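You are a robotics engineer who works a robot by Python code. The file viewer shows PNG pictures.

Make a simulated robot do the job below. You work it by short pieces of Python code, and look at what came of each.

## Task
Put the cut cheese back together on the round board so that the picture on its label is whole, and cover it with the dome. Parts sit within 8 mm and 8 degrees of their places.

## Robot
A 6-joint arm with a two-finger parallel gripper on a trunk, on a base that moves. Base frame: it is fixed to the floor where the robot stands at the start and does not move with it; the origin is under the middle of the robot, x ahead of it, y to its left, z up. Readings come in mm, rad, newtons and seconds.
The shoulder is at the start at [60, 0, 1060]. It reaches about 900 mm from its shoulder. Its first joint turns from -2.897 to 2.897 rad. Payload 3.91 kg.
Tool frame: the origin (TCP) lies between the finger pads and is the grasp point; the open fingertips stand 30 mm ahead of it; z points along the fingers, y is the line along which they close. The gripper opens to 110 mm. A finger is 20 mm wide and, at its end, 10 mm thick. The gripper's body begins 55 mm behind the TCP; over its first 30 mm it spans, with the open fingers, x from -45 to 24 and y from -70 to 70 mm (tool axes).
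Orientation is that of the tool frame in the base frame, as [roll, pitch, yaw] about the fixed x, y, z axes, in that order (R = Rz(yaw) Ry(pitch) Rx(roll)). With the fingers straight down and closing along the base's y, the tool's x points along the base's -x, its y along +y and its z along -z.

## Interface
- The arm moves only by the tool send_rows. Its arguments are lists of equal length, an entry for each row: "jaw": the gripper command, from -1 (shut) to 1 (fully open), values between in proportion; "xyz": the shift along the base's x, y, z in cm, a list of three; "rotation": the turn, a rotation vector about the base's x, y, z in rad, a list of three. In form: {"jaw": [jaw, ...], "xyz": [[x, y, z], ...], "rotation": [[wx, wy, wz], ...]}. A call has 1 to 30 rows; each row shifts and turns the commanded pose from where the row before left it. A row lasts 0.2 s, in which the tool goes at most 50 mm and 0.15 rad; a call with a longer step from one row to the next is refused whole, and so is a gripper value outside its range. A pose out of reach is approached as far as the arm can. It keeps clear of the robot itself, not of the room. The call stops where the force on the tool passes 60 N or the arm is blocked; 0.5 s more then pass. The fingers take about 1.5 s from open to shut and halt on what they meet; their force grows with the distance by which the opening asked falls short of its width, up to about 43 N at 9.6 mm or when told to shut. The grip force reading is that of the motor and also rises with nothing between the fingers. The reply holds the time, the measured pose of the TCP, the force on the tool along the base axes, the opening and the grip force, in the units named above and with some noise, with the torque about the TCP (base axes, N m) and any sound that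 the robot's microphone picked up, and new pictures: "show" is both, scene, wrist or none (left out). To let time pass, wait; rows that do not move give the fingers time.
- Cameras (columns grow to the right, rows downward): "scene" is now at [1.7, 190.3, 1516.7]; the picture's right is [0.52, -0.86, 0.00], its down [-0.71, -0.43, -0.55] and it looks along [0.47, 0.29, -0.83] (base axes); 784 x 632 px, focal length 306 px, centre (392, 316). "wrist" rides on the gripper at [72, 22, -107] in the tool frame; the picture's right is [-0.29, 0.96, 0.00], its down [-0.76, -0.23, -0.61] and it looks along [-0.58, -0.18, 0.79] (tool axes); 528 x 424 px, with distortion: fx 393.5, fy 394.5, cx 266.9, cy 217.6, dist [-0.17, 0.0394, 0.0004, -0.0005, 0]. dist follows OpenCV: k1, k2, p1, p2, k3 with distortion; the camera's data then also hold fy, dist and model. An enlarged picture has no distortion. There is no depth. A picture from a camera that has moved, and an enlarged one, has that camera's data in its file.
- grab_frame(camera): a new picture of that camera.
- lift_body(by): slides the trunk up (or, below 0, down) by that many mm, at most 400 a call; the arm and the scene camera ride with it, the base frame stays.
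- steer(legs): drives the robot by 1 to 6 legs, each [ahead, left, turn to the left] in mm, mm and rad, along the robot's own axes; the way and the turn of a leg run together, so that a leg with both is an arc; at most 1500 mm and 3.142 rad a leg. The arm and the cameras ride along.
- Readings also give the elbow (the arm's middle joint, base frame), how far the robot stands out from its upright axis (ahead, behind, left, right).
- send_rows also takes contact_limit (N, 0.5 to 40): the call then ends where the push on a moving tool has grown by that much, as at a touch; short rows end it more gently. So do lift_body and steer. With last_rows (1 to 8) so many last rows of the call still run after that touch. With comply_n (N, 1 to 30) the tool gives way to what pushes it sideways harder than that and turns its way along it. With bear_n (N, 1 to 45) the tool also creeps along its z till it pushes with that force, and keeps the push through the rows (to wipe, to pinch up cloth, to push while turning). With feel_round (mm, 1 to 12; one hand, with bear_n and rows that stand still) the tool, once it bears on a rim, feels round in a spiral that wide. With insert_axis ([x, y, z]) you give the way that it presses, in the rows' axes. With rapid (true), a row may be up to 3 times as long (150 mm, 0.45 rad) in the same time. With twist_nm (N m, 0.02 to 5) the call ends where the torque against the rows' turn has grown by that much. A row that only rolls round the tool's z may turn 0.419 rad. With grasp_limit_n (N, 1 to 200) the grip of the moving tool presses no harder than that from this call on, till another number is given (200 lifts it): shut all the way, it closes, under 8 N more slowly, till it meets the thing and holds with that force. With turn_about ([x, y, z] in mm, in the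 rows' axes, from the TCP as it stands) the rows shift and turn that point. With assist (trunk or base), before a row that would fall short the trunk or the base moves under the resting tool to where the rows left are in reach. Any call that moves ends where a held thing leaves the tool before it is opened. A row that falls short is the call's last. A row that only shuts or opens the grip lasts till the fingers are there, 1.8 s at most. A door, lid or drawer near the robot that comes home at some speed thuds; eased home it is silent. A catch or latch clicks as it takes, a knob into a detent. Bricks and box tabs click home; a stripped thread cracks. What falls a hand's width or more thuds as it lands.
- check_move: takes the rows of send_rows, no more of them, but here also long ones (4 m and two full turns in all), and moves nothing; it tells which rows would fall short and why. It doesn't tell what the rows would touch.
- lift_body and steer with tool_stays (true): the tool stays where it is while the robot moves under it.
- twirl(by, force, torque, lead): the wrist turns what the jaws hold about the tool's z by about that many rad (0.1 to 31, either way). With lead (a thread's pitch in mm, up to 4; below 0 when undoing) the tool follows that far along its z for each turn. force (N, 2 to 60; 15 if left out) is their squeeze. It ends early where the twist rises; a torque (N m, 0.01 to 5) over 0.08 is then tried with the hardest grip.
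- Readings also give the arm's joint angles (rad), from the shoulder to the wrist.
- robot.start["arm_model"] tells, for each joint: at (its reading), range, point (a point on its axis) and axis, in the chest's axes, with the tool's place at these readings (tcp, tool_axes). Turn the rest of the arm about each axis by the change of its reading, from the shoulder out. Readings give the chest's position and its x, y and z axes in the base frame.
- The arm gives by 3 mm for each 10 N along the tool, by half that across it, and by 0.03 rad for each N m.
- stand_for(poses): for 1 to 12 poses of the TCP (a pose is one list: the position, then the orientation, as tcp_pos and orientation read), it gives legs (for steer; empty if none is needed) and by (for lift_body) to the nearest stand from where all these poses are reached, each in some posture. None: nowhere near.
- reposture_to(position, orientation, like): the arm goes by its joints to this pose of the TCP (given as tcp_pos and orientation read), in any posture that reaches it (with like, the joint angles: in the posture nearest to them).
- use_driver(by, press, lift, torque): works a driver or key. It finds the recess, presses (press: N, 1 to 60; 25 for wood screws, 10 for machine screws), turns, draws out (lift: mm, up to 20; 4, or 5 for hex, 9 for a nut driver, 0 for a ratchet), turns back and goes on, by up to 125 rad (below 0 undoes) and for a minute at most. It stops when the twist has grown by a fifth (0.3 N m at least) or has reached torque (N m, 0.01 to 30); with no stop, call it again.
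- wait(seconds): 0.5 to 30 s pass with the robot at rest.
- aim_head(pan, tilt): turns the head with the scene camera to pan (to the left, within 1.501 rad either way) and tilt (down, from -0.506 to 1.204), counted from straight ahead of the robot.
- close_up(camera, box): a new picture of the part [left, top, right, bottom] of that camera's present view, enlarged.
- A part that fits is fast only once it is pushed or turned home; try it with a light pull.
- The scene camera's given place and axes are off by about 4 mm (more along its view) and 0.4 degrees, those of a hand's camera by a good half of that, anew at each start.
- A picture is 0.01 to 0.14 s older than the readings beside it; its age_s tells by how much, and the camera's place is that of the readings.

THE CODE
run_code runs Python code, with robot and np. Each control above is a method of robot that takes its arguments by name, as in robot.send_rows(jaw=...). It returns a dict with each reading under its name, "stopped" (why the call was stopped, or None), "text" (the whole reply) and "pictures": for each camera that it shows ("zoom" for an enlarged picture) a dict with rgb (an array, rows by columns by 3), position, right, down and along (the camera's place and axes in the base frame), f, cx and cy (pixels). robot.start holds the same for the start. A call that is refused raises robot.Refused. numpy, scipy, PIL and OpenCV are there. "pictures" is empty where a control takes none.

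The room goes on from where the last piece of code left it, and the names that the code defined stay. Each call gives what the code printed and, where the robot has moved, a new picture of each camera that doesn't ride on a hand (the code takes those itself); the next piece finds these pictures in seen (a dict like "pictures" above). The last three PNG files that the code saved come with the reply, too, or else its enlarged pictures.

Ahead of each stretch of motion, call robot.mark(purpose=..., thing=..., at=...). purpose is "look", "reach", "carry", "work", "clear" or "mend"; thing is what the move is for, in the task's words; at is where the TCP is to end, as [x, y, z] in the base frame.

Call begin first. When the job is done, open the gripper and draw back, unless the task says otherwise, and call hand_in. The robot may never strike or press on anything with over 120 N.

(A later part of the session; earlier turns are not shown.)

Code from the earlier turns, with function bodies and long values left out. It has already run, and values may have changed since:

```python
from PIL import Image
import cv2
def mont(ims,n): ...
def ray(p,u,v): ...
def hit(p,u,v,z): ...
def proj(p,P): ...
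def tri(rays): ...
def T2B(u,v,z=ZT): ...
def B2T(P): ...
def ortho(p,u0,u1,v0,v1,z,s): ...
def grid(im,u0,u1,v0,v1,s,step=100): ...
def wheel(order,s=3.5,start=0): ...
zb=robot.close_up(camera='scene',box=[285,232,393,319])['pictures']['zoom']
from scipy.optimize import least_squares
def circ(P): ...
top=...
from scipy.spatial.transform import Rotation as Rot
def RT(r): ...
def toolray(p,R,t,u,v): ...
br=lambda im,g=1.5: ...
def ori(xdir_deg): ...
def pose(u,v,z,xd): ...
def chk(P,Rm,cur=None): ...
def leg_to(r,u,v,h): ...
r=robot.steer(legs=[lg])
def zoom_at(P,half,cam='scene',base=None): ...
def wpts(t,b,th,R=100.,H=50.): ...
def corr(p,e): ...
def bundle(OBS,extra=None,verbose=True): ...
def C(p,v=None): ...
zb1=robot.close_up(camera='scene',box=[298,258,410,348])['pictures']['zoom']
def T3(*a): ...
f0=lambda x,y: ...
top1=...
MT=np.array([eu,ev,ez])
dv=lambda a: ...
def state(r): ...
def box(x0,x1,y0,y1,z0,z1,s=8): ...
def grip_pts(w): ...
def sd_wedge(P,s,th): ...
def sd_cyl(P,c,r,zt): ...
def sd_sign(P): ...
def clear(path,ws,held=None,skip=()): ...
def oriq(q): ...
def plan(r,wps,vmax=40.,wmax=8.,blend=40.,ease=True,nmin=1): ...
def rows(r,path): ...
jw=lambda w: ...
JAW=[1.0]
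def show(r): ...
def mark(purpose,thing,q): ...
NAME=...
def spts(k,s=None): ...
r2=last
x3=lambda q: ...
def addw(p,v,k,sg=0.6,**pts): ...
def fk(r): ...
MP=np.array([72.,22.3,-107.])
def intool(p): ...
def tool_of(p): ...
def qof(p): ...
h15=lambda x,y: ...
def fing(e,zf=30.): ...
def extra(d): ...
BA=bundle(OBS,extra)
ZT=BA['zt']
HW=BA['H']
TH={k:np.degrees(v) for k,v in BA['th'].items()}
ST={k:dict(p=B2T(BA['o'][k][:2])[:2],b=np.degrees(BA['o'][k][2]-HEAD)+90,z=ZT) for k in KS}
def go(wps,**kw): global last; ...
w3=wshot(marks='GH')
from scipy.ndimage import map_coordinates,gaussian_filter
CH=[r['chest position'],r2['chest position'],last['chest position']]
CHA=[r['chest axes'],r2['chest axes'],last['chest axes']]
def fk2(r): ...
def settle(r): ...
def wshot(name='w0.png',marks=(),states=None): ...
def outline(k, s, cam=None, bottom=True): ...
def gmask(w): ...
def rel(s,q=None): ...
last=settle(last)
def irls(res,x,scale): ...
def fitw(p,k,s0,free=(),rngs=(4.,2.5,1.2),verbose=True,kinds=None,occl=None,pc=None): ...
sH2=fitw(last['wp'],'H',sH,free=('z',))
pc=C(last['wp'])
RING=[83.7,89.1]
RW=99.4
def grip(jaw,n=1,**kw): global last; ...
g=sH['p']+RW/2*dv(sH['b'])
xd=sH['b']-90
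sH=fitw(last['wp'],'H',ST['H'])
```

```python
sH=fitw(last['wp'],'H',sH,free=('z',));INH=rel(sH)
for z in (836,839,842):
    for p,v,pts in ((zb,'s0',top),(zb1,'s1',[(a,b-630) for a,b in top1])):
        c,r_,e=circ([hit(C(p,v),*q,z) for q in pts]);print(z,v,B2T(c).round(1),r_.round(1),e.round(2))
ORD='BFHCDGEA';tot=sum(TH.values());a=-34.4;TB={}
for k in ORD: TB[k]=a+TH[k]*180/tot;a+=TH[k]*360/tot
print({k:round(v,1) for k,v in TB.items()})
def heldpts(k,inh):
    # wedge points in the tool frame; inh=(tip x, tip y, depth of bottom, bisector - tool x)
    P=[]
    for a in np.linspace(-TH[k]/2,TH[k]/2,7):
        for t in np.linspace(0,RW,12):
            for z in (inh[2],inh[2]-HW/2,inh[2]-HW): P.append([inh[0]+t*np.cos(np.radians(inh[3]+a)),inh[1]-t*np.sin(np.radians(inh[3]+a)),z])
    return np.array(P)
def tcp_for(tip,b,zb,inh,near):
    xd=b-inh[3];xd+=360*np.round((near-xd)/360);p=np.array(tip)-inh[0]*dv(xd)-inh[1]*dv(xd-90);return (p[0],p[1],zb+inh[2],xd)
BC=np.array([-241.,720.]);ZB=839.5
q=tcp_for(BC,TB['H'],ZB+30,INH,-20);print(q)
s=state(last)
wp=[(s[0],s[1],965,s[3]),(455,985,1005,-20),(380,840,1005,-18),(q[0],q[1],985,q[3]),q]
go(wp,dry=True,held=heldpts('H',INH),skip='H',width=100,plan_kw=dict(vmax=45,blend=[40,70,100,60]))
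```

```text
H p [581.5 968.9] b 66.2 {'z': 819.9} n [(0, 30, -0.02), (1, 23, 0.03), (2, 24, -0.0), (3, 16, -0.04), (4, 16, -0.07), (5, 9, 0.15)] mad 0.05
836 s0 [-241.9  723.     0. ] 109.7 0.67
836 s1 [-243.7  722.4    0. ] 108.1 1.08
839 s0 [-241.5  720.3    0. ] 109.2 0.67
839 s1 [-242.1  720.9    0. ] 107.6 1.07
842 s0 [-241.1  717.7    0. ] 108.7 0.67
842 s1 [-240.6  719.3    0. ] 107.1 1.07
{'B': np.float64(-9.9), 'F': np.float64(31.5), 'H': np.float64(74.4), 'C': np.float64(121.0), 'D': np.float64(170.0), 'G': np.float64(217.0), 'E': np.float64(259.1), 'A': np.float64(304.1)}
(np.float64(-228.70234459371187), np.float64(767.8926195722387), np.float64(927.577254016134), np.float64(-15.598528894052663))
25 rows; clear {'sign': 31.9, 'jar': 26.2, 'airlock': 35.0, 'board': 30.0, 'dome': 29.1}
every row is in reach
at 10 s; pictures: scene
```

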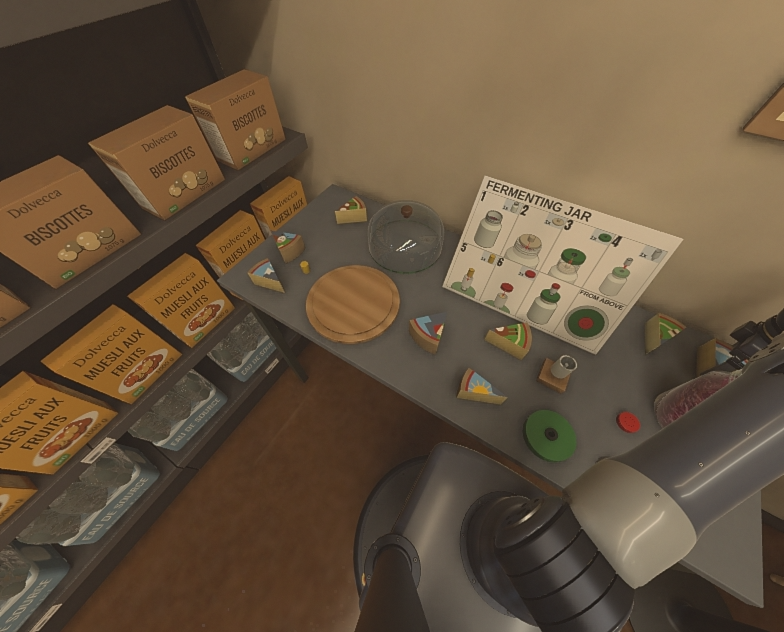

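```python
mark('carry',NAME['H'],tcp_for(BC,TB['H'],ZB,INH,-20))
go(wp,plan_kw=dict(vmax=42,blend=[40,70,100,60]),post=1)
def inhand(k,inh):
    q=state(last);return dict(p=q[:2]+inh[0]*dv(q[3])+inh[1]*dv(q[3]-90),b=q[3]+inh[3],z=q[2]-inh[2])
sH=fitw(last['wp'],'H',inhand('H',INH),free=('z',));print(INH,rel(sH))
wshot(marks='H',states={'H':sH})
```

```text
t 16.5 stop stopped in row 28: the held thing left the tool; the commanded pose is now the measured one q [-232.   766.4  927.6  -15.6] tilt [ 0.19 -0.39] F [0.8, 0.3, -0.3] T [0.03, 0.0, -0.02] w 85.4 gf 0.1 J [-0.976, 1.122, 0.0, 0.693, 0.005, 1.33, -0.307] chest z 1059.2
   | joints allow a turn about the tool's z of: [3.316, -2.618]
   | stopped in row 28: the held thing left the tool; the commanded pose is now the measured one
   cam q [-230.4  766.4  928.4  -15.7] tilt [ 0.26 -0.35] aim [-228.7  767.9  927.6  -15.6] fk [-231.7  766.1  928.3]
H p [-246.6  719. ] b 71.6 {'z': 868.1} n [(0, 12, 0.03), (1, 5, -0.02), (2, 4, 0.58), (3, 2, -0.57), (4, 7, -0.12), (5, 3, -0.17)] mad 0.31
[ 1.03336403 49.43548823 58.07725402 90.04156022] [-2.68853833 50.00433152 60.26239693 87.26931779]
at 17 s; pictures: scene, w0.png
```

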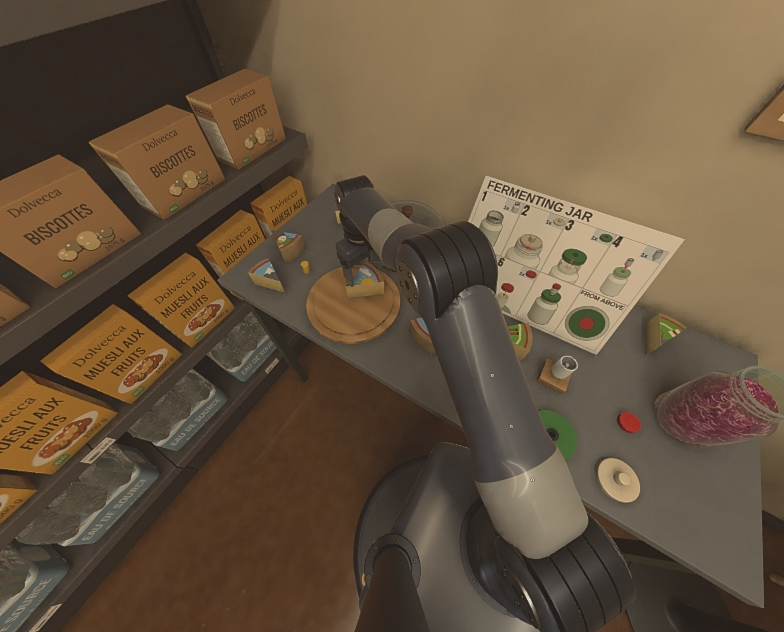

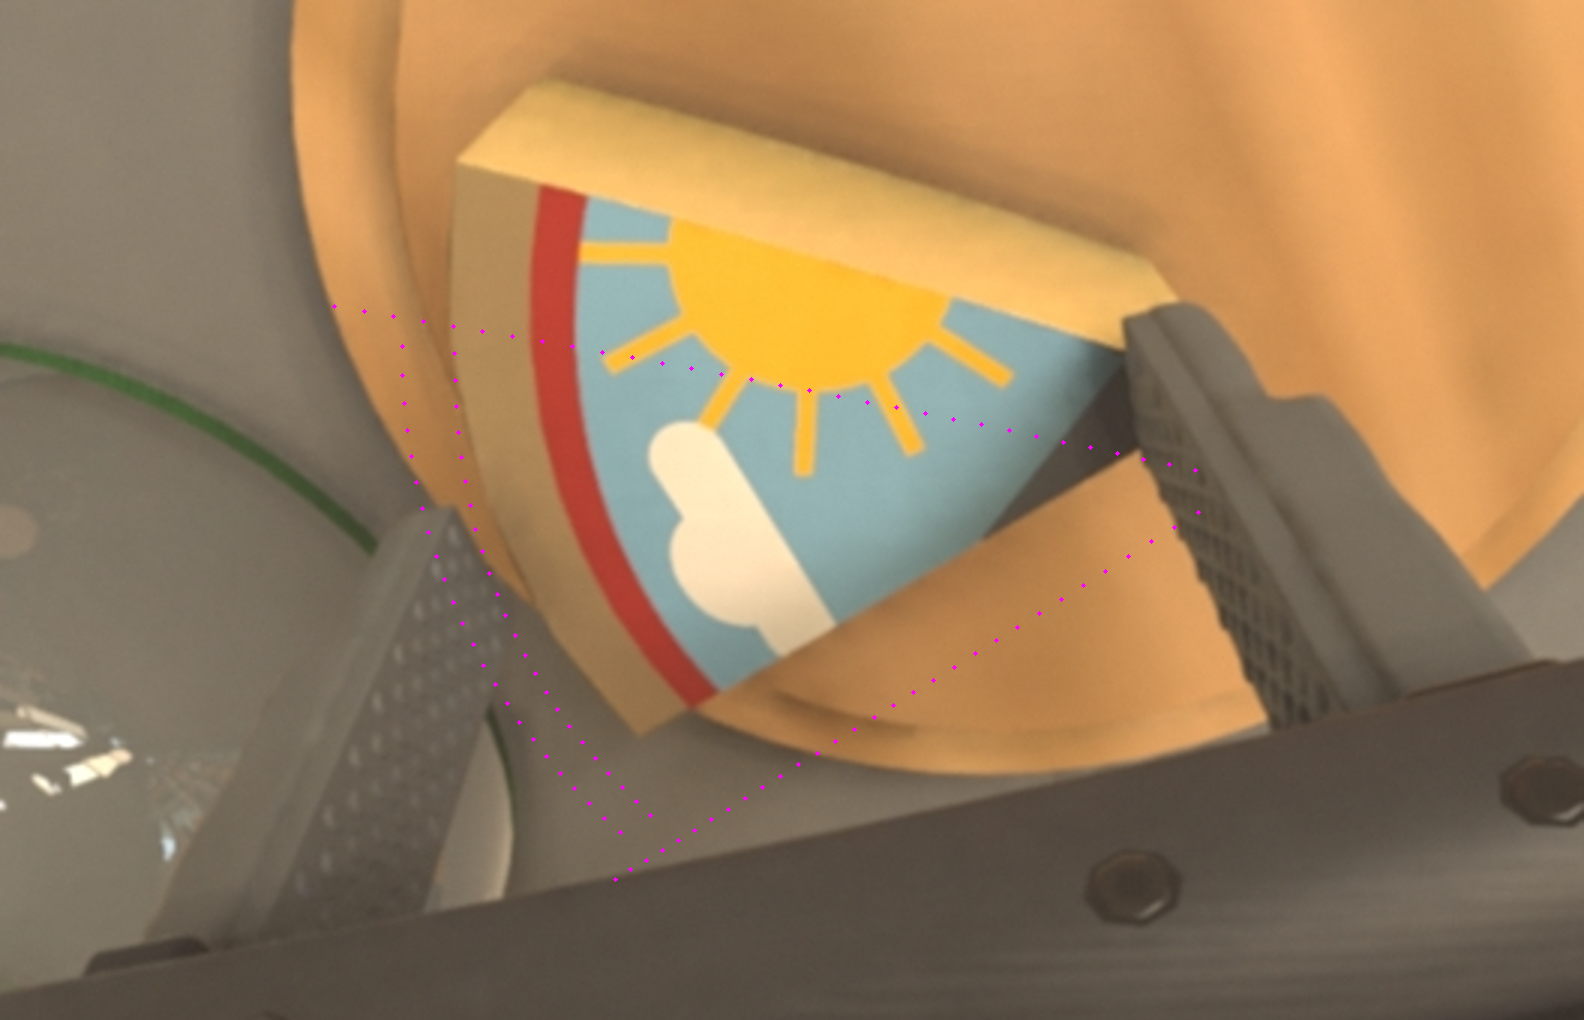

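```python
print(last['text'])
pc=C(last['wp'])
def from_corners(pc,k,rq,lq,z):
    a=B2T(hit(pc,*x3(rq),z+HW))[:2];b=B2T(hit(pc,*x3(lq),z+HW))[:2];d=b-a;bis=np.degrees(np.arctan2(d[1],d[0]))-90
    print('chord',np.linalg.norm(d).round(1),'expected',(2*RW*np.sin(np.radians(TH[k]/2))).round(1))
    return dict(p=(a+b)/2-RW*np.cos(np.radians(TH[k]/2))*dv(bis),b=bis,z=z)
sH=from_corners(pc,'H',(457,161),(642,738),ZB)
sH=fitw(last['wp'],'H',sH,free=('z',));print(rel(sH))
def fitcirc(p,c,rad,z,rg=(4,2),pc=None,free_r=True,excl=None,thr=1.5):
    pc=pc or C(p);im=gaussian_filter(p['rgb'].astype(float),(0.8,0.8,0));Hh,Ww=im.shape[:2];m=gmask(p['w']) if 'w' in p else np.zeros((Hh,Ww),bool)
    x=np.r_[c,rad]
    for g_ in rg:
        pts=[]
        for a in np.arange(0,360,2.):
            rr=np.arange(-g_,g_+.01,.1)+x[2];P=np.c_[x[:2]+rr[:,None]*dv(a),np.full(len(rr),z)]@MT;q=proj(pc,P);qi=q[len(q)//2]
            if not(4<qi[0]<Ww-5 and 4<qi[1]<Hh-5) or m[int(qi[1]),int(qi[0])] or (P[0]-pc['position'])@pc['along']<0: continue
            if excl and excl(a): continue
            gr=np.linalg.norm([np.gradient(map_coordinates(im[...,c_],q.T[::-1],order=1,mode='nearest')) for c_ in range(3)],axis=0)/np.linalg.norm(q[1]-q[0]);gr=gaussian_filter(gr,3);j=np.argmax(gr)
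            if gr[j]>thr and 2<j<len(rr)-3: pts.append(x[:2]+rr[j]*dv(a))
        pts=np.array(pts)
        x,e=irls(lambda x:np.linalg.norm(pts-x[:2],axis=1)-(x[2] if free_r else rad),x,g_)
    print('circle',x.round(1),len(pts),'mad %.2f'%np.median(abs(e)));return x
for nm,pts in (('rim',[(292,60),(305,200),(350,345),(430,490),(760,738),(900,769),(1000,773),(1100,768),(1500,575),(1580,495)]),('plate',[(401,10),(394,120),(403,220),(430,320),(1000,730),(1150,716),(1245,690),(1470,540)])):
    for z in (831,835,839):
        c,r_,e=circ([hit(pc,*x3(q),z) for q in pts]);print(nm,z,B2T(c).round(1),r_.round(1),e.round(2))
z_=zoom_at(T2B(*BC,870),60);Image.fromarray(br(z_['rgb'])).save('m1.png')
wshot(marks='H',states={'H':sH})
```

```text
time_s: 16.5
tcp_pos: [469.8, 648.5, 927.6]
orientation: [3.136, -0.005, -1.193]
contact_force: [0.8, 0.3, -0.3]
ft_torque: [0.03, 0.0, -0.02]
grip_width: 85.4
gripper_force: 0.1
joint angles: [-0.976, 1.122, 0.0, 0.693, 0.005, 1.33, -0.307]
elbow: [493.1, 329.8, 1243.7]
joints allow a turn about the tool's z of: [3.316, -2.618]
trunk travel left (down, up): [-500.0, 90.0]
robot x, y, heading: [470.1, -21.3, 0.667]
stands out: [476.0, 296.0, 580.0, 296.0]
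chest position: [469.1, -19.5, 1059.2]
chest axes: [[0.7859, 0.6183, -0.0006], [-0.6183, 0.7859, -0.0018], [-0.0006, 0.0018, 1.0]]
head pan, tilt: [0.545, 0.986]
stopped in row 28: the held thing left the tool; the commanded pose is now the measured one
chord 88.8 expected 86.9
H p [-251.5  712.4] b 67.0 {'z': 842.8} n [(0, 26, 0.01), (1, 27, -0.01), (2, 24, 0.02), (3, 24, -0.04), (4, 16, -0.08), (5, 8, 0.12)] mad 0.05
[-5.61600065 57.68907391 85.53679607 82.72525072]
rim 831 [-240.8  720.5    0. ] 128.0 0.39
rim 835 [-239.4  720.7    0. ] 125.4 0.38
rim 839 [-238.   720.8    0. ] 122.8 0.37
plate 831 [-243.6  720.7    0. ] 112.9 0.63
plate 835 [-242.1  720.8    0. ] 110.6 0.62
plate 839 [-240.7  720.9    0. ] 108.3 0.61
at 19 s; pictures: m1.png, w0.png
```

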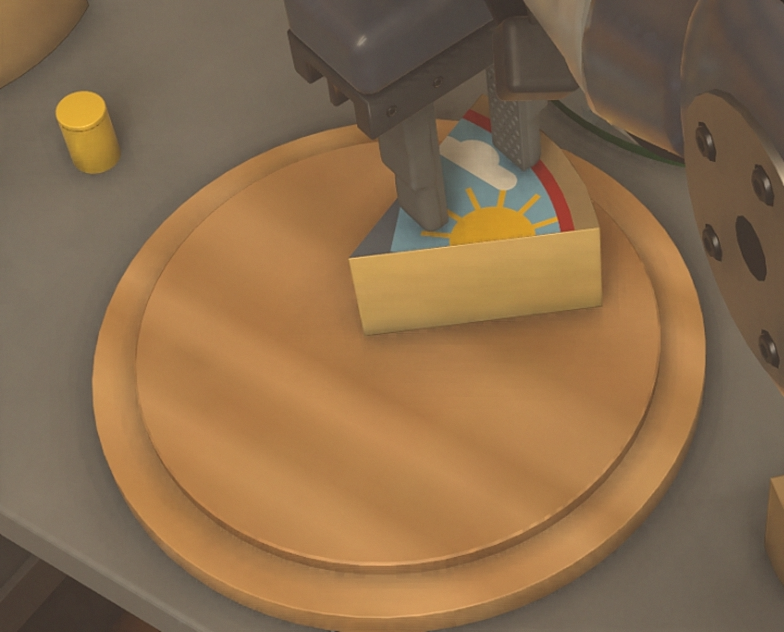

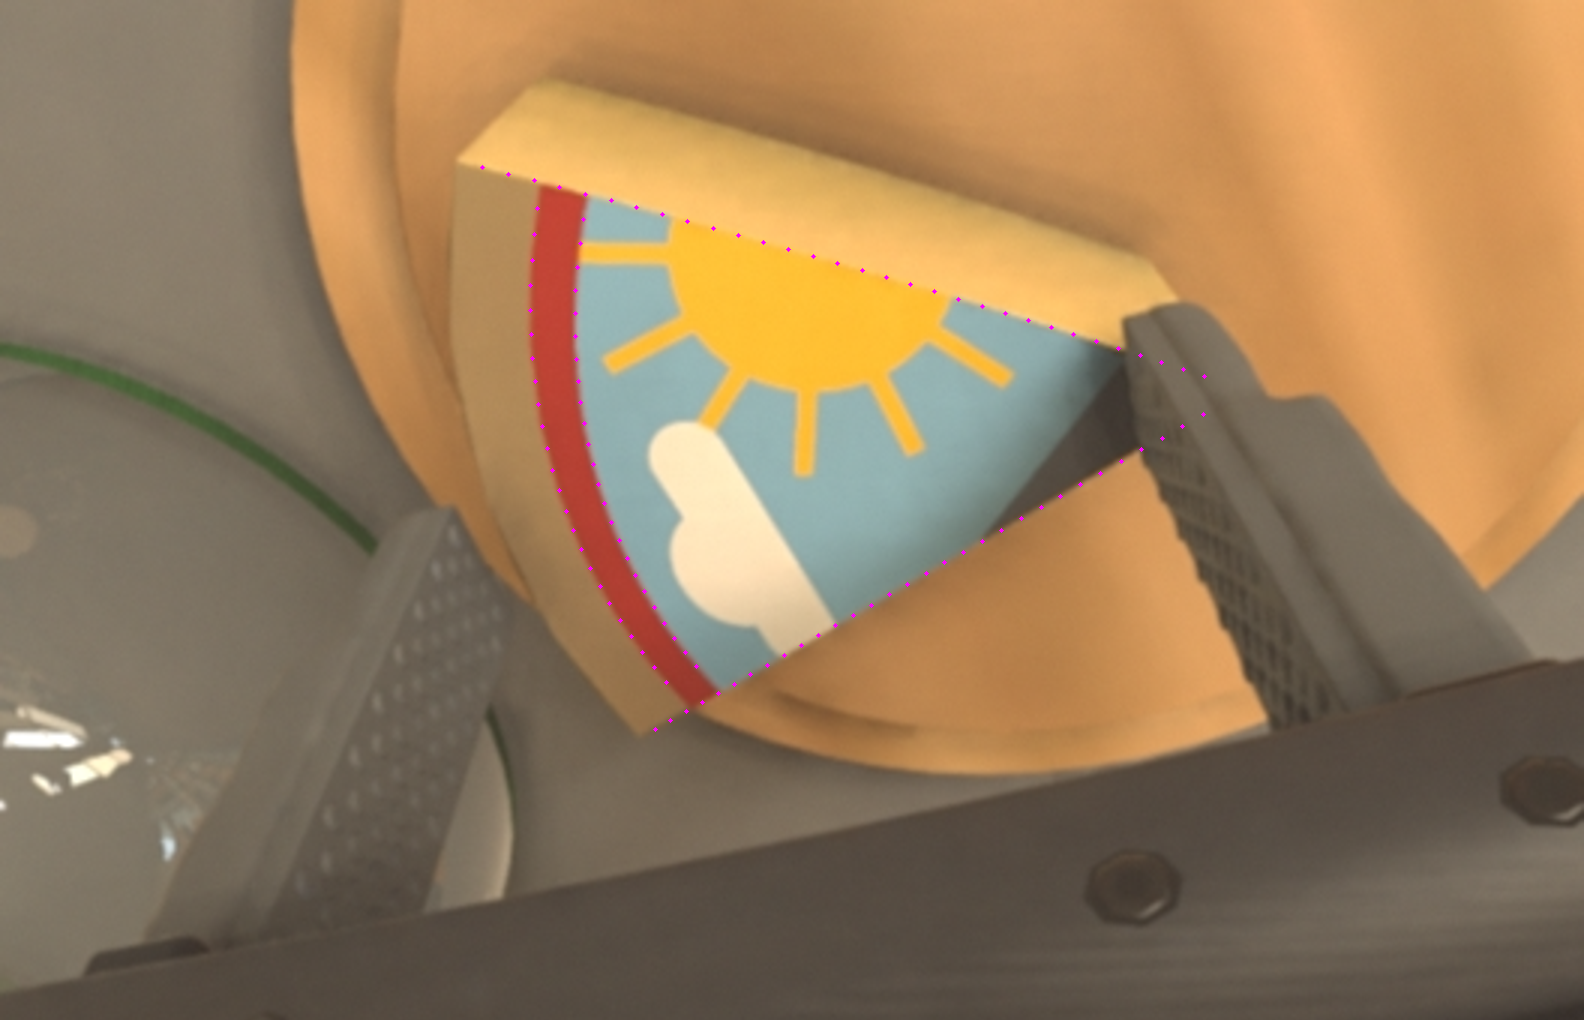

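```python
ST['H']=sH;ZB=842.5;BC=np.array([-239.6,720.8]);ZT=819.7
for k in 'ABCDEFG': ST[k]['z']=ZT
def graspq(k,side,near,dz=6,s=None,flip=None,off=0.):
    s=s or ST[k];th=TH[k];a=s['b']+side*th/2
    p=s['p']+(RW*np.cos(np.radians(th))+off)*dv(a)+RW*np.sin(np.radians(th))/2*dv(a-side*90)
    xd=a+180*np.round((near-a)/180);return (p[0],p[1],s['z']+HW+dz,xd)
gw=lambda k:RW*np.sin(np.radians(TH[k]))
q=graspq('H',-1,30);s=state(last);print(q,s,gw('H'))
wp=[(s[0],s[1]+4,938,s[3]+20),(q[0],q[1],934,q[3])]
go(wp,dry=True,jaw=jw(96))
mark('mend',NAME['H'],q)
go(wp,jaw=jw(96))
sH=fitw(last['wp'],'H',ST['H'],free=('z',));print(rel(sH))
wshot(marks='H',states={'H':sH})
```

```text
(np.float64(-230.8821806953511), np.float64(782.216023288162), np.float64(899.9994720055386), np.float64(41.07421075119221)) [-230.43218079  766.42933857  928.36992862  -15.71673337] 78.18773084646575
9 rows; clear {'dome': 24.6, 'H': 6.0}
every row is in reach
t 23.3 stop None q [-230.6  782.3  933.6   40.9] tilt [ 0.09 -0.19] F [-0.3, -0.2, 0.9] T [0.01, 0.02, -0.02] w 95.4 gf 0.1 J [-0.955, 1.138, 0.0, 0.644, 0.002, 1.361, -1.314] chest z 1059.2
   | joints allow a turn about the tool's z of: [4.189, -1.571]
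   cam q [-228.5  781.9  933.9   40.9] tilt [ 0.14 -0.18] aim [-230.9  782.2  934.    41.1] fk [-229.5  781.7  933.9]
H p [-251.6  712.5] b 67.1 {'z': 842.7} n [(0, 31, -0.01), (1, 31, 0.01), (2, 24, 0.02), (3, 24, -0.01)] mad 0.06
[-62.9306474   37.32366681  91.22793585  26.20483194]
at 23 s; pictures: scene, w0.png
```

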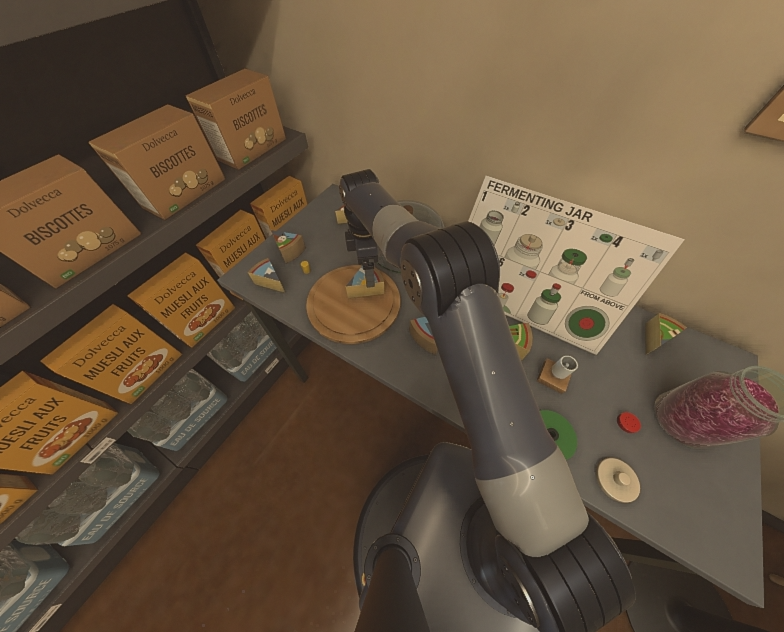

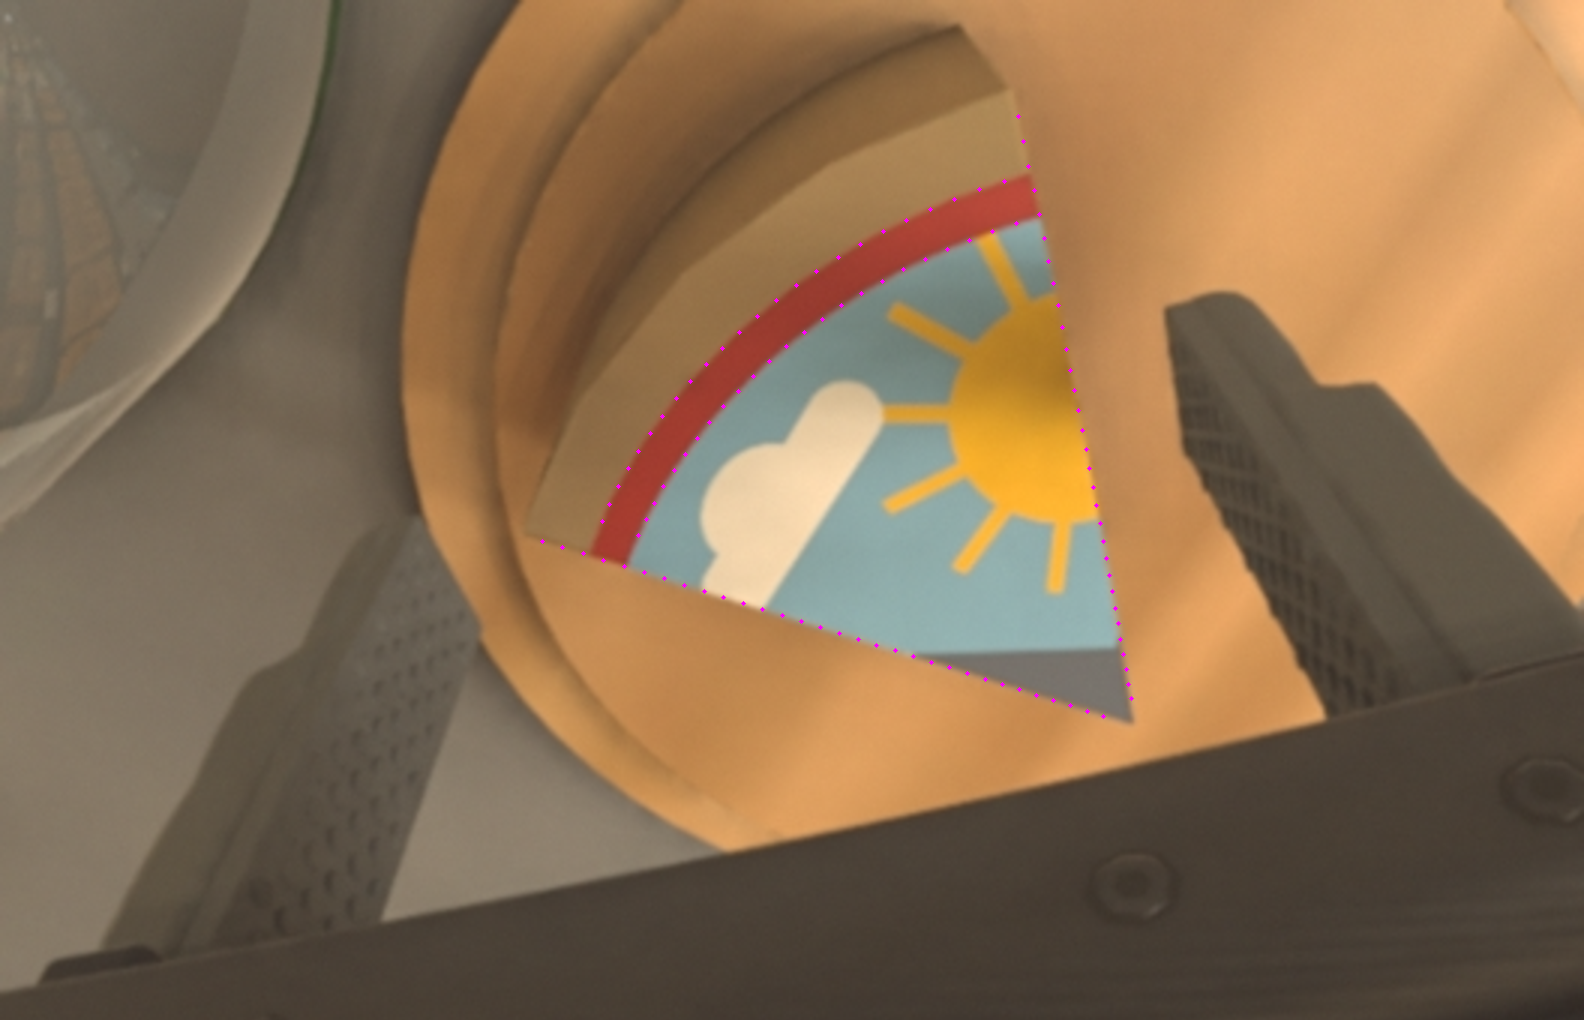

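```python
ST['H']=sH;q=graspq('H',-1,30,dz=4)
go([q],plan_kw=dict(vmax=14))
grip(-1,grasp_limit_n=35)
sH=fitw(last['wp'],'H',ST['H'],free=('z',));INH=rel(sH);print(INH)
q=tcp_for(BC+0.8*dv(TB['H']),TB['H'],ZB+5,INH,40);s=state(last)
mark('mend',NAME['H'],q)
go([(s[0],s[1],s[2]+5,s[3]),q],plan_kw=dict(vmax=8,wmax=4,blend=3))
def wait(t):
    global last
    last=robot.wait(seconds=t);show(last);last=settle(last)
for i in range(3):
    sH=fitw(last['wp'],'H',inhand('H',INH),free=('z','droop'));print(last['time_s'],rel(sH).round(2))
    if i<2: wait(3)
wshot(marks='H',states={'H':sH})
```

```text
t 24.8 stop None q [-232.9  784.2  898.    41.4] tilt [-0.43  0.05] F [0.4, -0.9, -0.2] T [0.01, -0.02, 0.0] w 95.4 gf 0.0 J [-0.953, 1.185, 0.0, 0.663, 0.007, 1.285, -1.325] chest z 1059.2
   | joints allow a turn about the tool's z of: [4.189, -1.571]
   cam q [-230.8  783.7  897.7   41.3] tilt [-0.43 -0.08] aim [-231.1  782.3  897.8   41.2] fk [-231.7  783.6  897.6]
t 25.7 stop None q [-233.2  783.8  898.3   41.4] tilt [-0.39  0.01] F [-1.0, 0.9, 0.8] T [0.01, -0.01, 0.02] w 78.6 gf 34.3 J [-0.955, 1.185, 0.0, 0.66, 0.005, 1.29, -1.325] chest z 1059.2
   | mean force: [-0.42, 0.03, -0.01]
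   | joints allow a turn about the tool's z of: [4.189, -1.571]
H p [-251.6  713. ] b 67.6 {'z': 842.9} n [(0, 8, 0.01), (1, 14, 0.01), (2, 23, 0.04), (3, 24, -0.03)] mad 0.04
[-61.38691539  39.03820803  55.79246832  26.22858388]
t 26.9 stop None q [-229.6  794.9  902.5   48.1] tilt [ 0.27 -0.01] F [0.3, 0.4, -2.6] T [0.06, -0.02, -0.04] w 78.5 gf 33.1 J [-0.941, 1.199, 0.0, 0.62, -0.003, 1.325, -1.454] chest z 1059.2
   | joints allow a turn about the tool's z of: [4.363, -1.571]
   cam q [-228.2  793.6  902.3   48.2] tilt [0.33 0.11] aim [-227.6  793.4  903.3   48.2] fk [-229.1  793.6  902.1]
H p [-240.3  721.8] b 74.2 {'z': 846.2, 'droop': 0.1} n [(0, 7, -0.05), (1, 14, -0.02), (2, 23, 0.05), (3, 24, -0.05)] mad 0.05
26.9 [-61.64  38.86  56.12  25.96]
t 29.9 stop None q [-229.9  794.6  902.6   48.1] tilt [0.18 0.07] F [-0.7, -0.3, -3.2] T [0.01, -0.02, -0.01] w 78.5 gf 33.3 J [-0.941, 1.199, 0.0, 0.62, -0.003, 1.323, -1.454] chest z 1059.2
   | mean force: [0.08, -0.03, -2.36]
H p [-240.8  722. ] b 74.1 {'z': 846.1, 'droop': 0.1} n [(0, 9, 0.02), (1, 14, -0.01), (2, 23, 0.05), (3, 24, -0.05)] mad 0.05
29.9 [-61.67  38.83  56.15  25.96]
t 32.9 stop None q [-229.9  794.6  902.6   48.1] tilt [0.18 0.07] F [0.3, -0.3, -2.2] T [-0.02, -0.03, 0.03] w 78.5 gf 33.3 J [-0.941, 1.199, 0.0, 0.62, -0.003, 1.323, -1.454] chest z 1059.2
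   | mean force: [-0.1, -0.14, -2.47]
H p [-240.9  722. ] b 74.1 {'z': 846.1, 'droop': 0.1} n [(0, 9, -0.04), (1, 14, -0.02), (2, 23, 0.04), (3, 24, -0.05)] mad 0.05
32.9 [-61.66  38.84  56.15  25.98]
at 33 s; pictures: scene, w0.png
```

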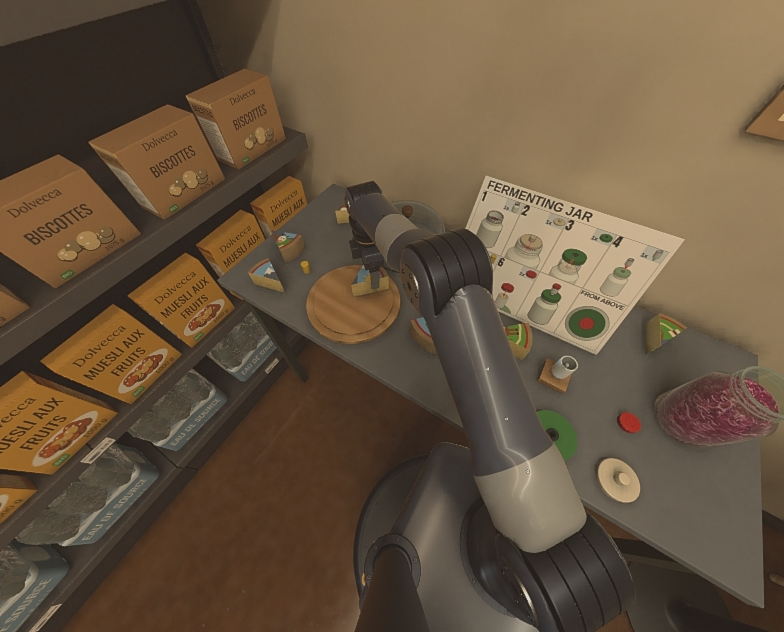

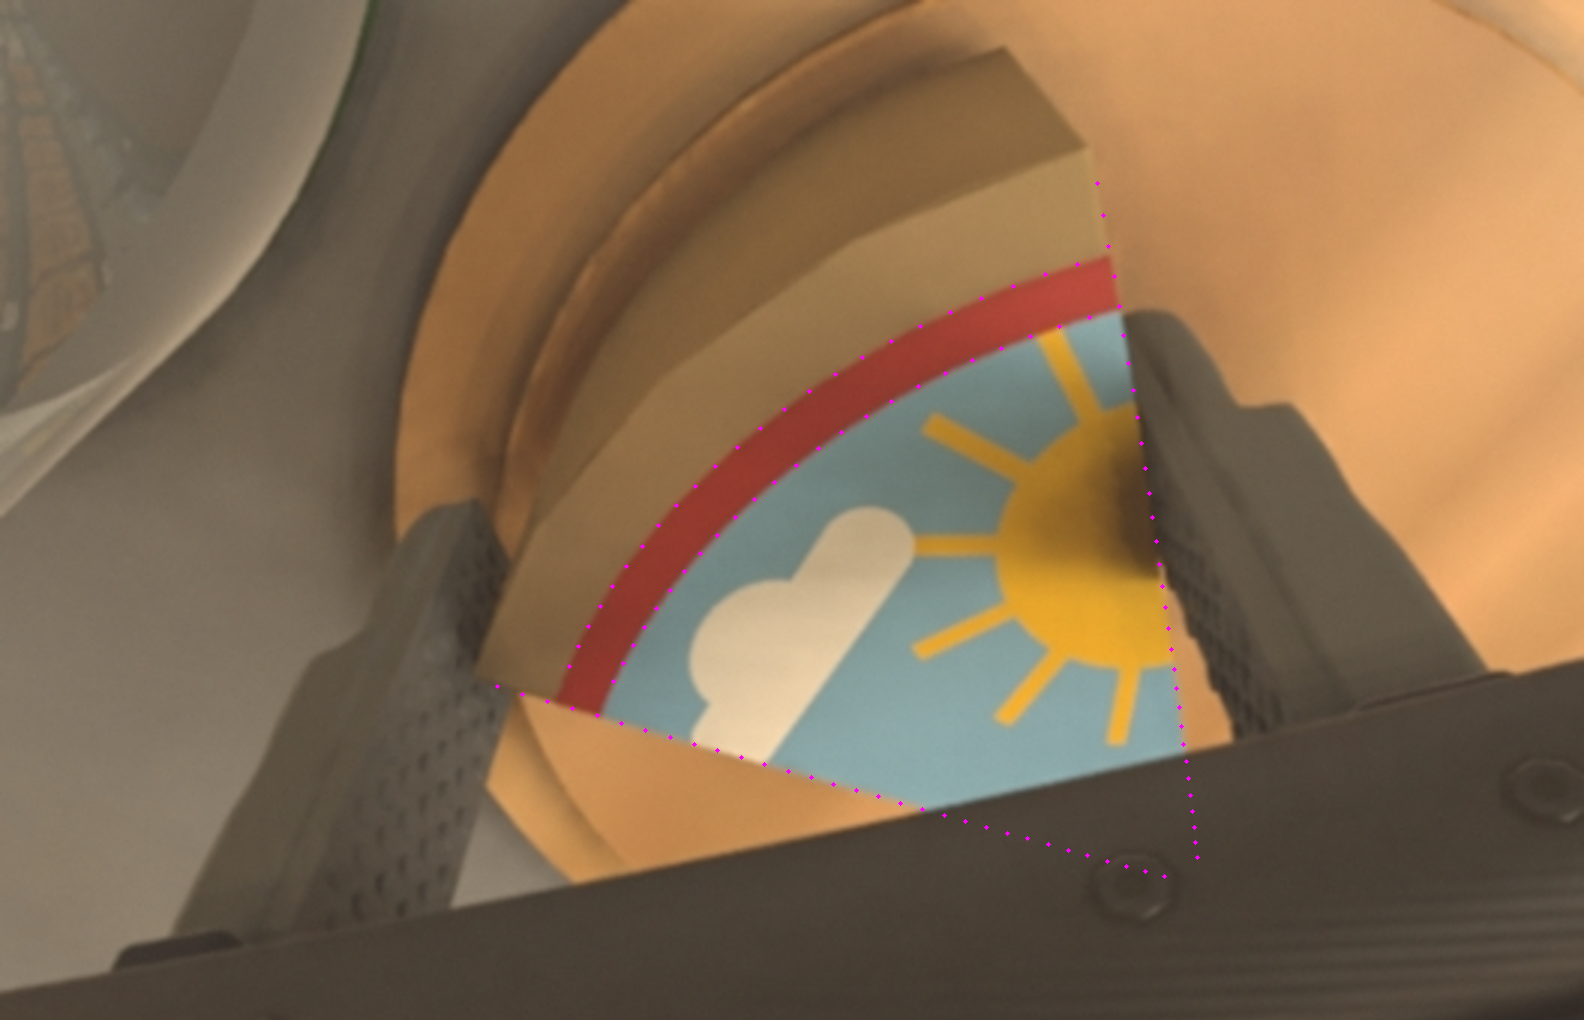

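```python
INH=rel(sH);EPS=1.5
q=tcp_for(BC+EPS*dv(TB['H'])+[-0.5,0],TB['H'],ZB-0.8,INH,40)
go([q],plan_kw=dict(vmax=2,nmin=3))
mark('clear',NAME['H'],(q[0],q[1],945))
grip(jw(90))
sH=fitw(last['wp'],'H',inhand('H',INH),free=('z',));ST['H']=dict(sH,z=ZB)
ST['G']['p']=ST['G']['p']+[2.5,-1.2]
qg=graspq('G',1,-90);s=state(last);print(qg,gw('G'))
wp=[(s[0],s[1],965,s[3]),(-100,790,990,25),(400,860,1000,-55),(qg[0],qg[1]-50,985,-78),(qg[0],qg[1],945,qg[3]),(qg[0],qg[1],ZT+HW+42,qg[3])]
kwp=dict(vmax=45,blend=[30,80,80,40,15])
jf=lambda i,n,q:jw(90) if i<6 else jw(78)
go(wp,dry=True,jaw=jf,plan_kw=kwp)
```

```text
t 33.9 stop None q [-228.   794.8  898.1   48.8] tilt [-0.25 -0.24] F [0.0, -0.2, -2.0] T [0.03, -0.02, -0.05] w 78.5 gf 32.9 J [-0.937, 1.194, 0.0, 0.641, 0.005, 1.302, -1.468] chest z 1059.2
   | joints allow a turn about the tool's z of: [4.363, -1.396]
   cam q [-226.9  793.7  898.8   48.7] tilt [-0.19 -0.07] aim [-227.9  794.2  897.9   48.5] fk [-227.5  793.7  898.7]
t 34.5 stop None q [-228.   793.7  897.6   48.8] tilt [-0.08 -0.23] F [-0.1, -0.2, 0.1] T [0.0, 0.01, 0.01] w 90.3 gf 0.1 J [-0.937, 1.197, 0.0, 0.635, 0.005, 1.307, -1.466] chest z 1059.2
   | mean force: [-0.3, -0.12, -0.61]
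   | joints allow a turn about the tool's z of: [4.363, -1.396]
H p [-238.   722.2] b 74.8 {'z': 842.3} n [(0, 17, 0.01), (1, 16, 0.01), (2, 24, 0.04), (3, 24, -0.04)] mad 0.04
(np.float64(486.7411742798912), np.float64(1060.5570506160266), np.float64(876.8663394634924), np.float64(-81.4875476658036)) 59.67915635108003
23 rows; clear {'wall': 19.9, 'board': 43.9, 'dome': 26.6, 'G': 15.7, 'H': 6.9}
every row is in reach
at 35 s; pictures: scene
```

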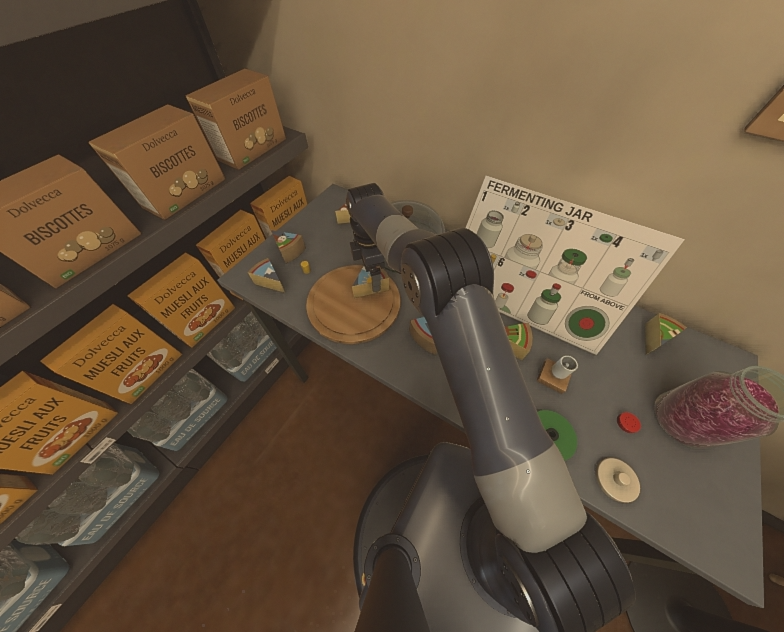

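```python
mark('reach',NAME['G'],qg)
go(wp,jaw=jf,plan_kw=kwp)
sG=fitw(last['wp'],'G',ST['G']);sG=fitw(last['wp'],'G',sG,free=('z',));print(rel(sG))
wshot(marks='G',states={'G':sG})
```

```text
t 40.3 stop None q [ 486.  1062.2  912.8  -81.6] tilt [ 0.21 -0.03] F [0.3, -0.4, -0.1] T [0.0, 0.0, -0.02] w 78.1 gf 0.1 J [0.3, 1.264, 0.0, 0.457, -0.003, 1.419, -0.431] chest z 1058.6
   | joints allow a turn about the tool's z of: [3.316, -2.443]
   cam q [ 486.3 1060.6  912.5  -81.5] tilt [ 0.14 -0.04] aim [ 486.7 1060.6  912.9  -81.5] fk [ 485.4 1060.3  911.7]
G p [468.9 977.4] b 80.0 {} n [(0, 21, -0.16), (1, 22, 0.14), (2, 17, 0.02), (3, 17, -0.11)] mad 0.11
G p [468.9 977. ] b 80.0 {'z': 820.6} n [(0, 21, -0.0), (1, 21, 0.01), (2, 17, 0.03), (3, 17, -0.0)] mad 0.03
[ 80.05470235  29.53048079  91.92676565 161.50580947]
at 40 s; pictures: scene, w0.png
```

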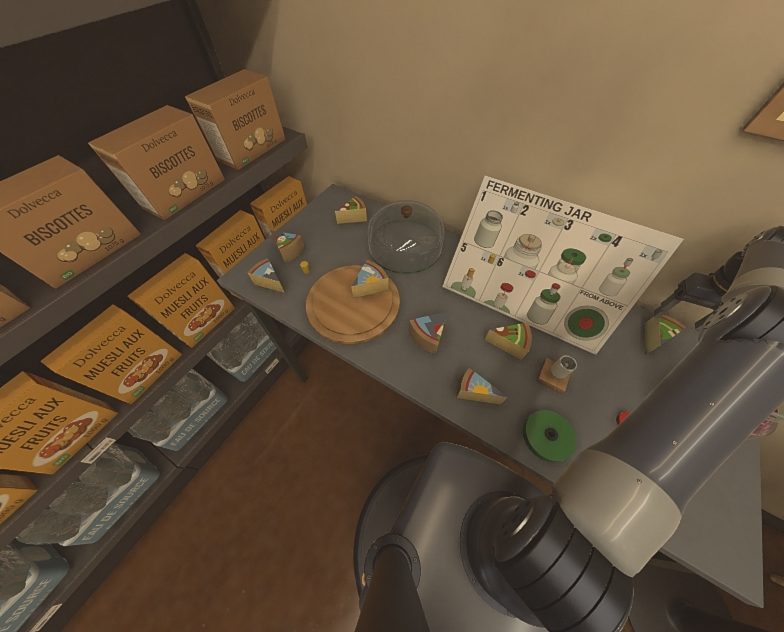

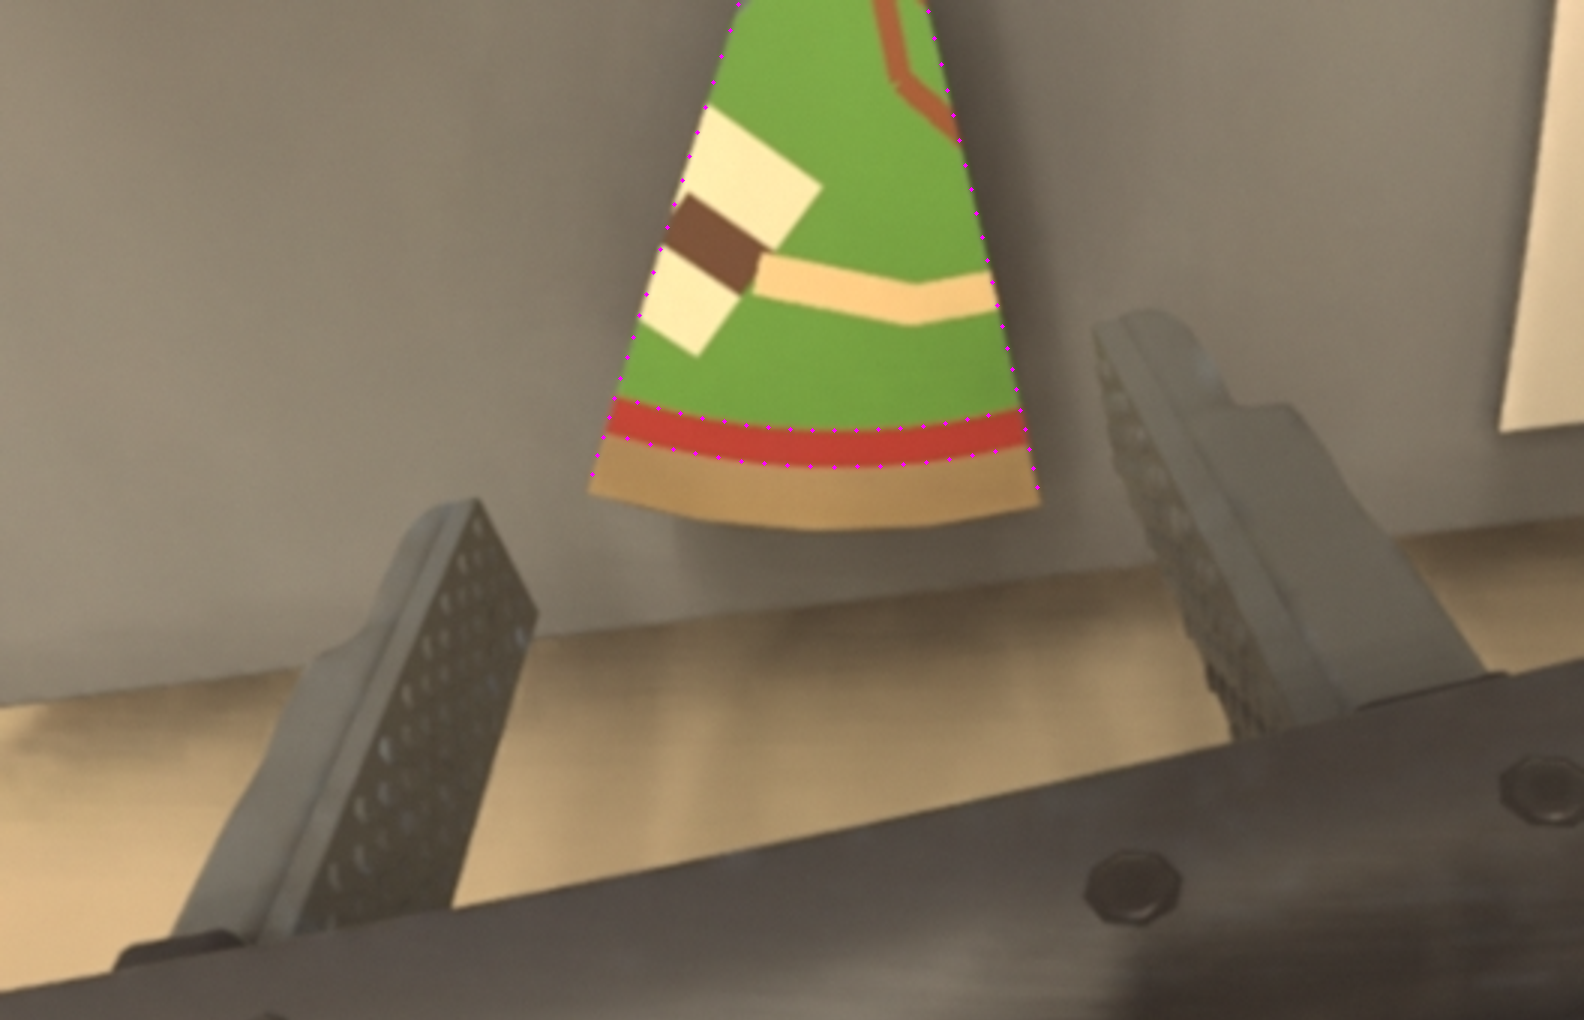

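```python
ST['G']=sG;q=graspq('G',1,-90,dz=2)
go([q],plan_kw=dict(vmax=14))
grip(-1,grasp_limit_n=35)
sG=fitw(last['wp'],'G',ST['G'],free=('z',));INH=rel(sG);print(INH)
WC=np.array([-238.5,720.8]);TB={k:v+0.3 for k,v in TB.items()}
qp=tcp_for(WC+EPS*dv(TB['G']),TB['G'],ZB,INH,60);print(qp)
s=state(last)
wp1=[(s[0],s[1]-3,950,s[3]),(455,950,990,-70),(380,830,995,-50)]
wp2=[(0,720,985,10),(qp[0],qp[1]-8,978,qp[3]),(qp[0],qp[1],qp[2]+12,qp[3])]
hp=heldpts('G',INH)
go(wp1+wp2,dry=True,held=hp,skip='G',width=60,plan_kw=dict(vmax=42,blend=[35,60,60,80,35]))
```

```text
t 41.8 stop None q [ 486.5 1059.1  874.1  -81.6] tilt [0.2  0.03] F [0.7, -0.5, -0.7] T [0.01, 0.03, 0.02] w 78.1 gf 0.2 J [0.3, 1.307, 0.0, 0.487, -0.002, 1.346, -0.431] chest z 1058.6
   | joints allow a turn about the tool's z of: [3.316, -2.443]
   cam q [ 485.7 1059.6  874.1  -81.5] tilt [0.14 0.02] aim [ 486.7 1060.1  873.8  -81.5] fk [ 484.8 1059.2  873.4]
t 42.9 stop None q [ 486.5 1059.3  874.4  -81.6] tilt [ 0.23 -0.14] F [-0.8, -1.2, -0.3] T [0.04, 0.0, 0.03] w 59.7 gf 34.2 J [0.3, 1.311, 0.0, 0.48, -0.003, 1.353, -0.431] chest z 1058.6
   | mean force: [0.05, -0.3, -0.22]
   | joints allow a turn about the tool's z of: [3.316, -2.443]
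G p [468.2 977.7] b 80.0 {'z': 819.8} n [(0, 17, -0.01), (1, 10, -0.0), (2, 16, 0.09), (3, 15, -0.1)] mad 0.05
[ 78.26284383  29.58958077  53.87548222 161.46202326]
(np.float64(-308.08379733968906), np.float64(671.6900236353687), np.float64(896.3754822201186), np.float64(55.88552222458961))
28 rows; clear {'wall': 21.0, 'sign': 36.6, 'airlock': 29.6, 'board': 12.0, 'H': 2.9}
every row is in reach
at 43 s; pictures: scene
```

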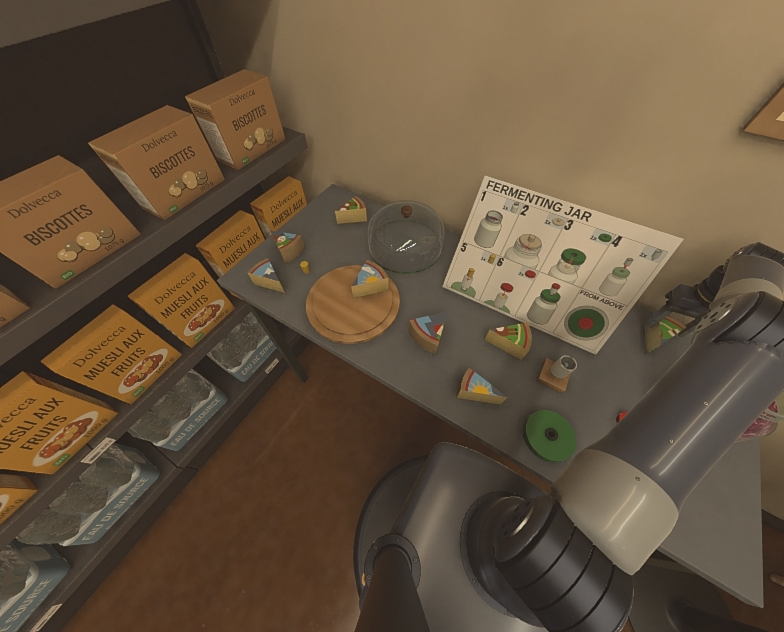

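```python
o=8*dv(TB['G'])
wp2=[(0,720,985,10),(qp[0]+o[0],qp[1]+o[1]-8,978,qp[3]),(qp[0]+o[0],qp[1]+o[1],qp[2]+10,qp[3])]
mark('carry',NAME['G'],qp)
go(wp1,plan_kw=dict(vmax=42,blend=[35,60]))
sG=fitw(last['wp'],'G',inhand('G',INH),free=('z','droop'));print(rel(sG).round(2))
if last['stopped'] is None and sG and np.abs(rel(sG)-INH).max()<2:
    go(wp2,plan_kw=dict(vmax=42,blend=[80,35]))
    sG=fitw(last['wp'],'G',inhand('G',INH),free=('z','droop'));print(rel(sG).round(2))
wshot(marks='G',states={'G':sG})
def hshot(name='m1.png',states={},half=55,at=None):
    z=zoom_at(T2B(*(BC if at is None else at),875),half);im=br(z['rgb'],1.4).copy()
    for k,s in states.items():
        for q in proj(C(z),outline(k,s)[0])[::2]: cv2.circle(im,(int(round(q[0])),int(round(q[1]))),1,(255,0,255),-1)
    Image.fromarray(im).resize((1176,int(im.shape[0]*1.5)),Image.BICUBIC).save(name);return z
z_=hshot(states={'G':sG,'H':ST['H']})
```

```text
t 46.1 stop None q [381.3 831.6 994.8 -50.5] tilt [-0.56 -0.09] F [-0.2, -0.8, -1.9] T [0.0, -0.02, 0.02] w 59.6 gf 33.8 J [0.22, 0.485, 0.0, 1.614, 0.012, 1.044, -0.901] chest z 1060.0
   | joints allow a turn about the tool's z of: [3.84, -2.094]
   cam q [381.8 831.  994.7 -50.3] tilt [-0.48 -0.1 ] aim [380 830 995 -50] fk [382.8 830.7 995.8]
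G p [408.7 751.7] b 110.9 {'z': 941.2, 'droop': 2.7} n [(0, 16, -0.04), (1, 9, -0.01), (2, 16, -0.0), (3, 15, 0.05)] mad 0.06
[ 78.21  29.94  53.45 161.19]
t 51.5 stop None q [-316.2  665.6  905.    55.7] tilt [ 0.09 -0.13] F [-0.3, 0.7, -1.6] T [0.02, -0.01, 0.0] w 59.6 gf 34.0 J [-1.175, 1.253, 0.0, 0.499, 0.002, 1.389, -1.353] chest z 1059.1
   | joints allow a turn about the tool's z of: [4.363, -1.571]
   cam q [-315.4  665.7  906.    55.7] tilt [ 0.17 -0.12] aim [-314.4  666.8  906.4   55.9] fk [-316.6  664.1  905.6]
G p [-246.7  713.6] b 217.1 {'z': 852.5, 'droop': 2.2} n [(0, 16, -0.02), (1, 10, -0.01), (2, 16, 0.01), (3, 15, -0.02)] mad 0.04
[ 78.31  29.74  53.46 161.37]
at 51 s; pictures: scene, w0.png, m1.png
```

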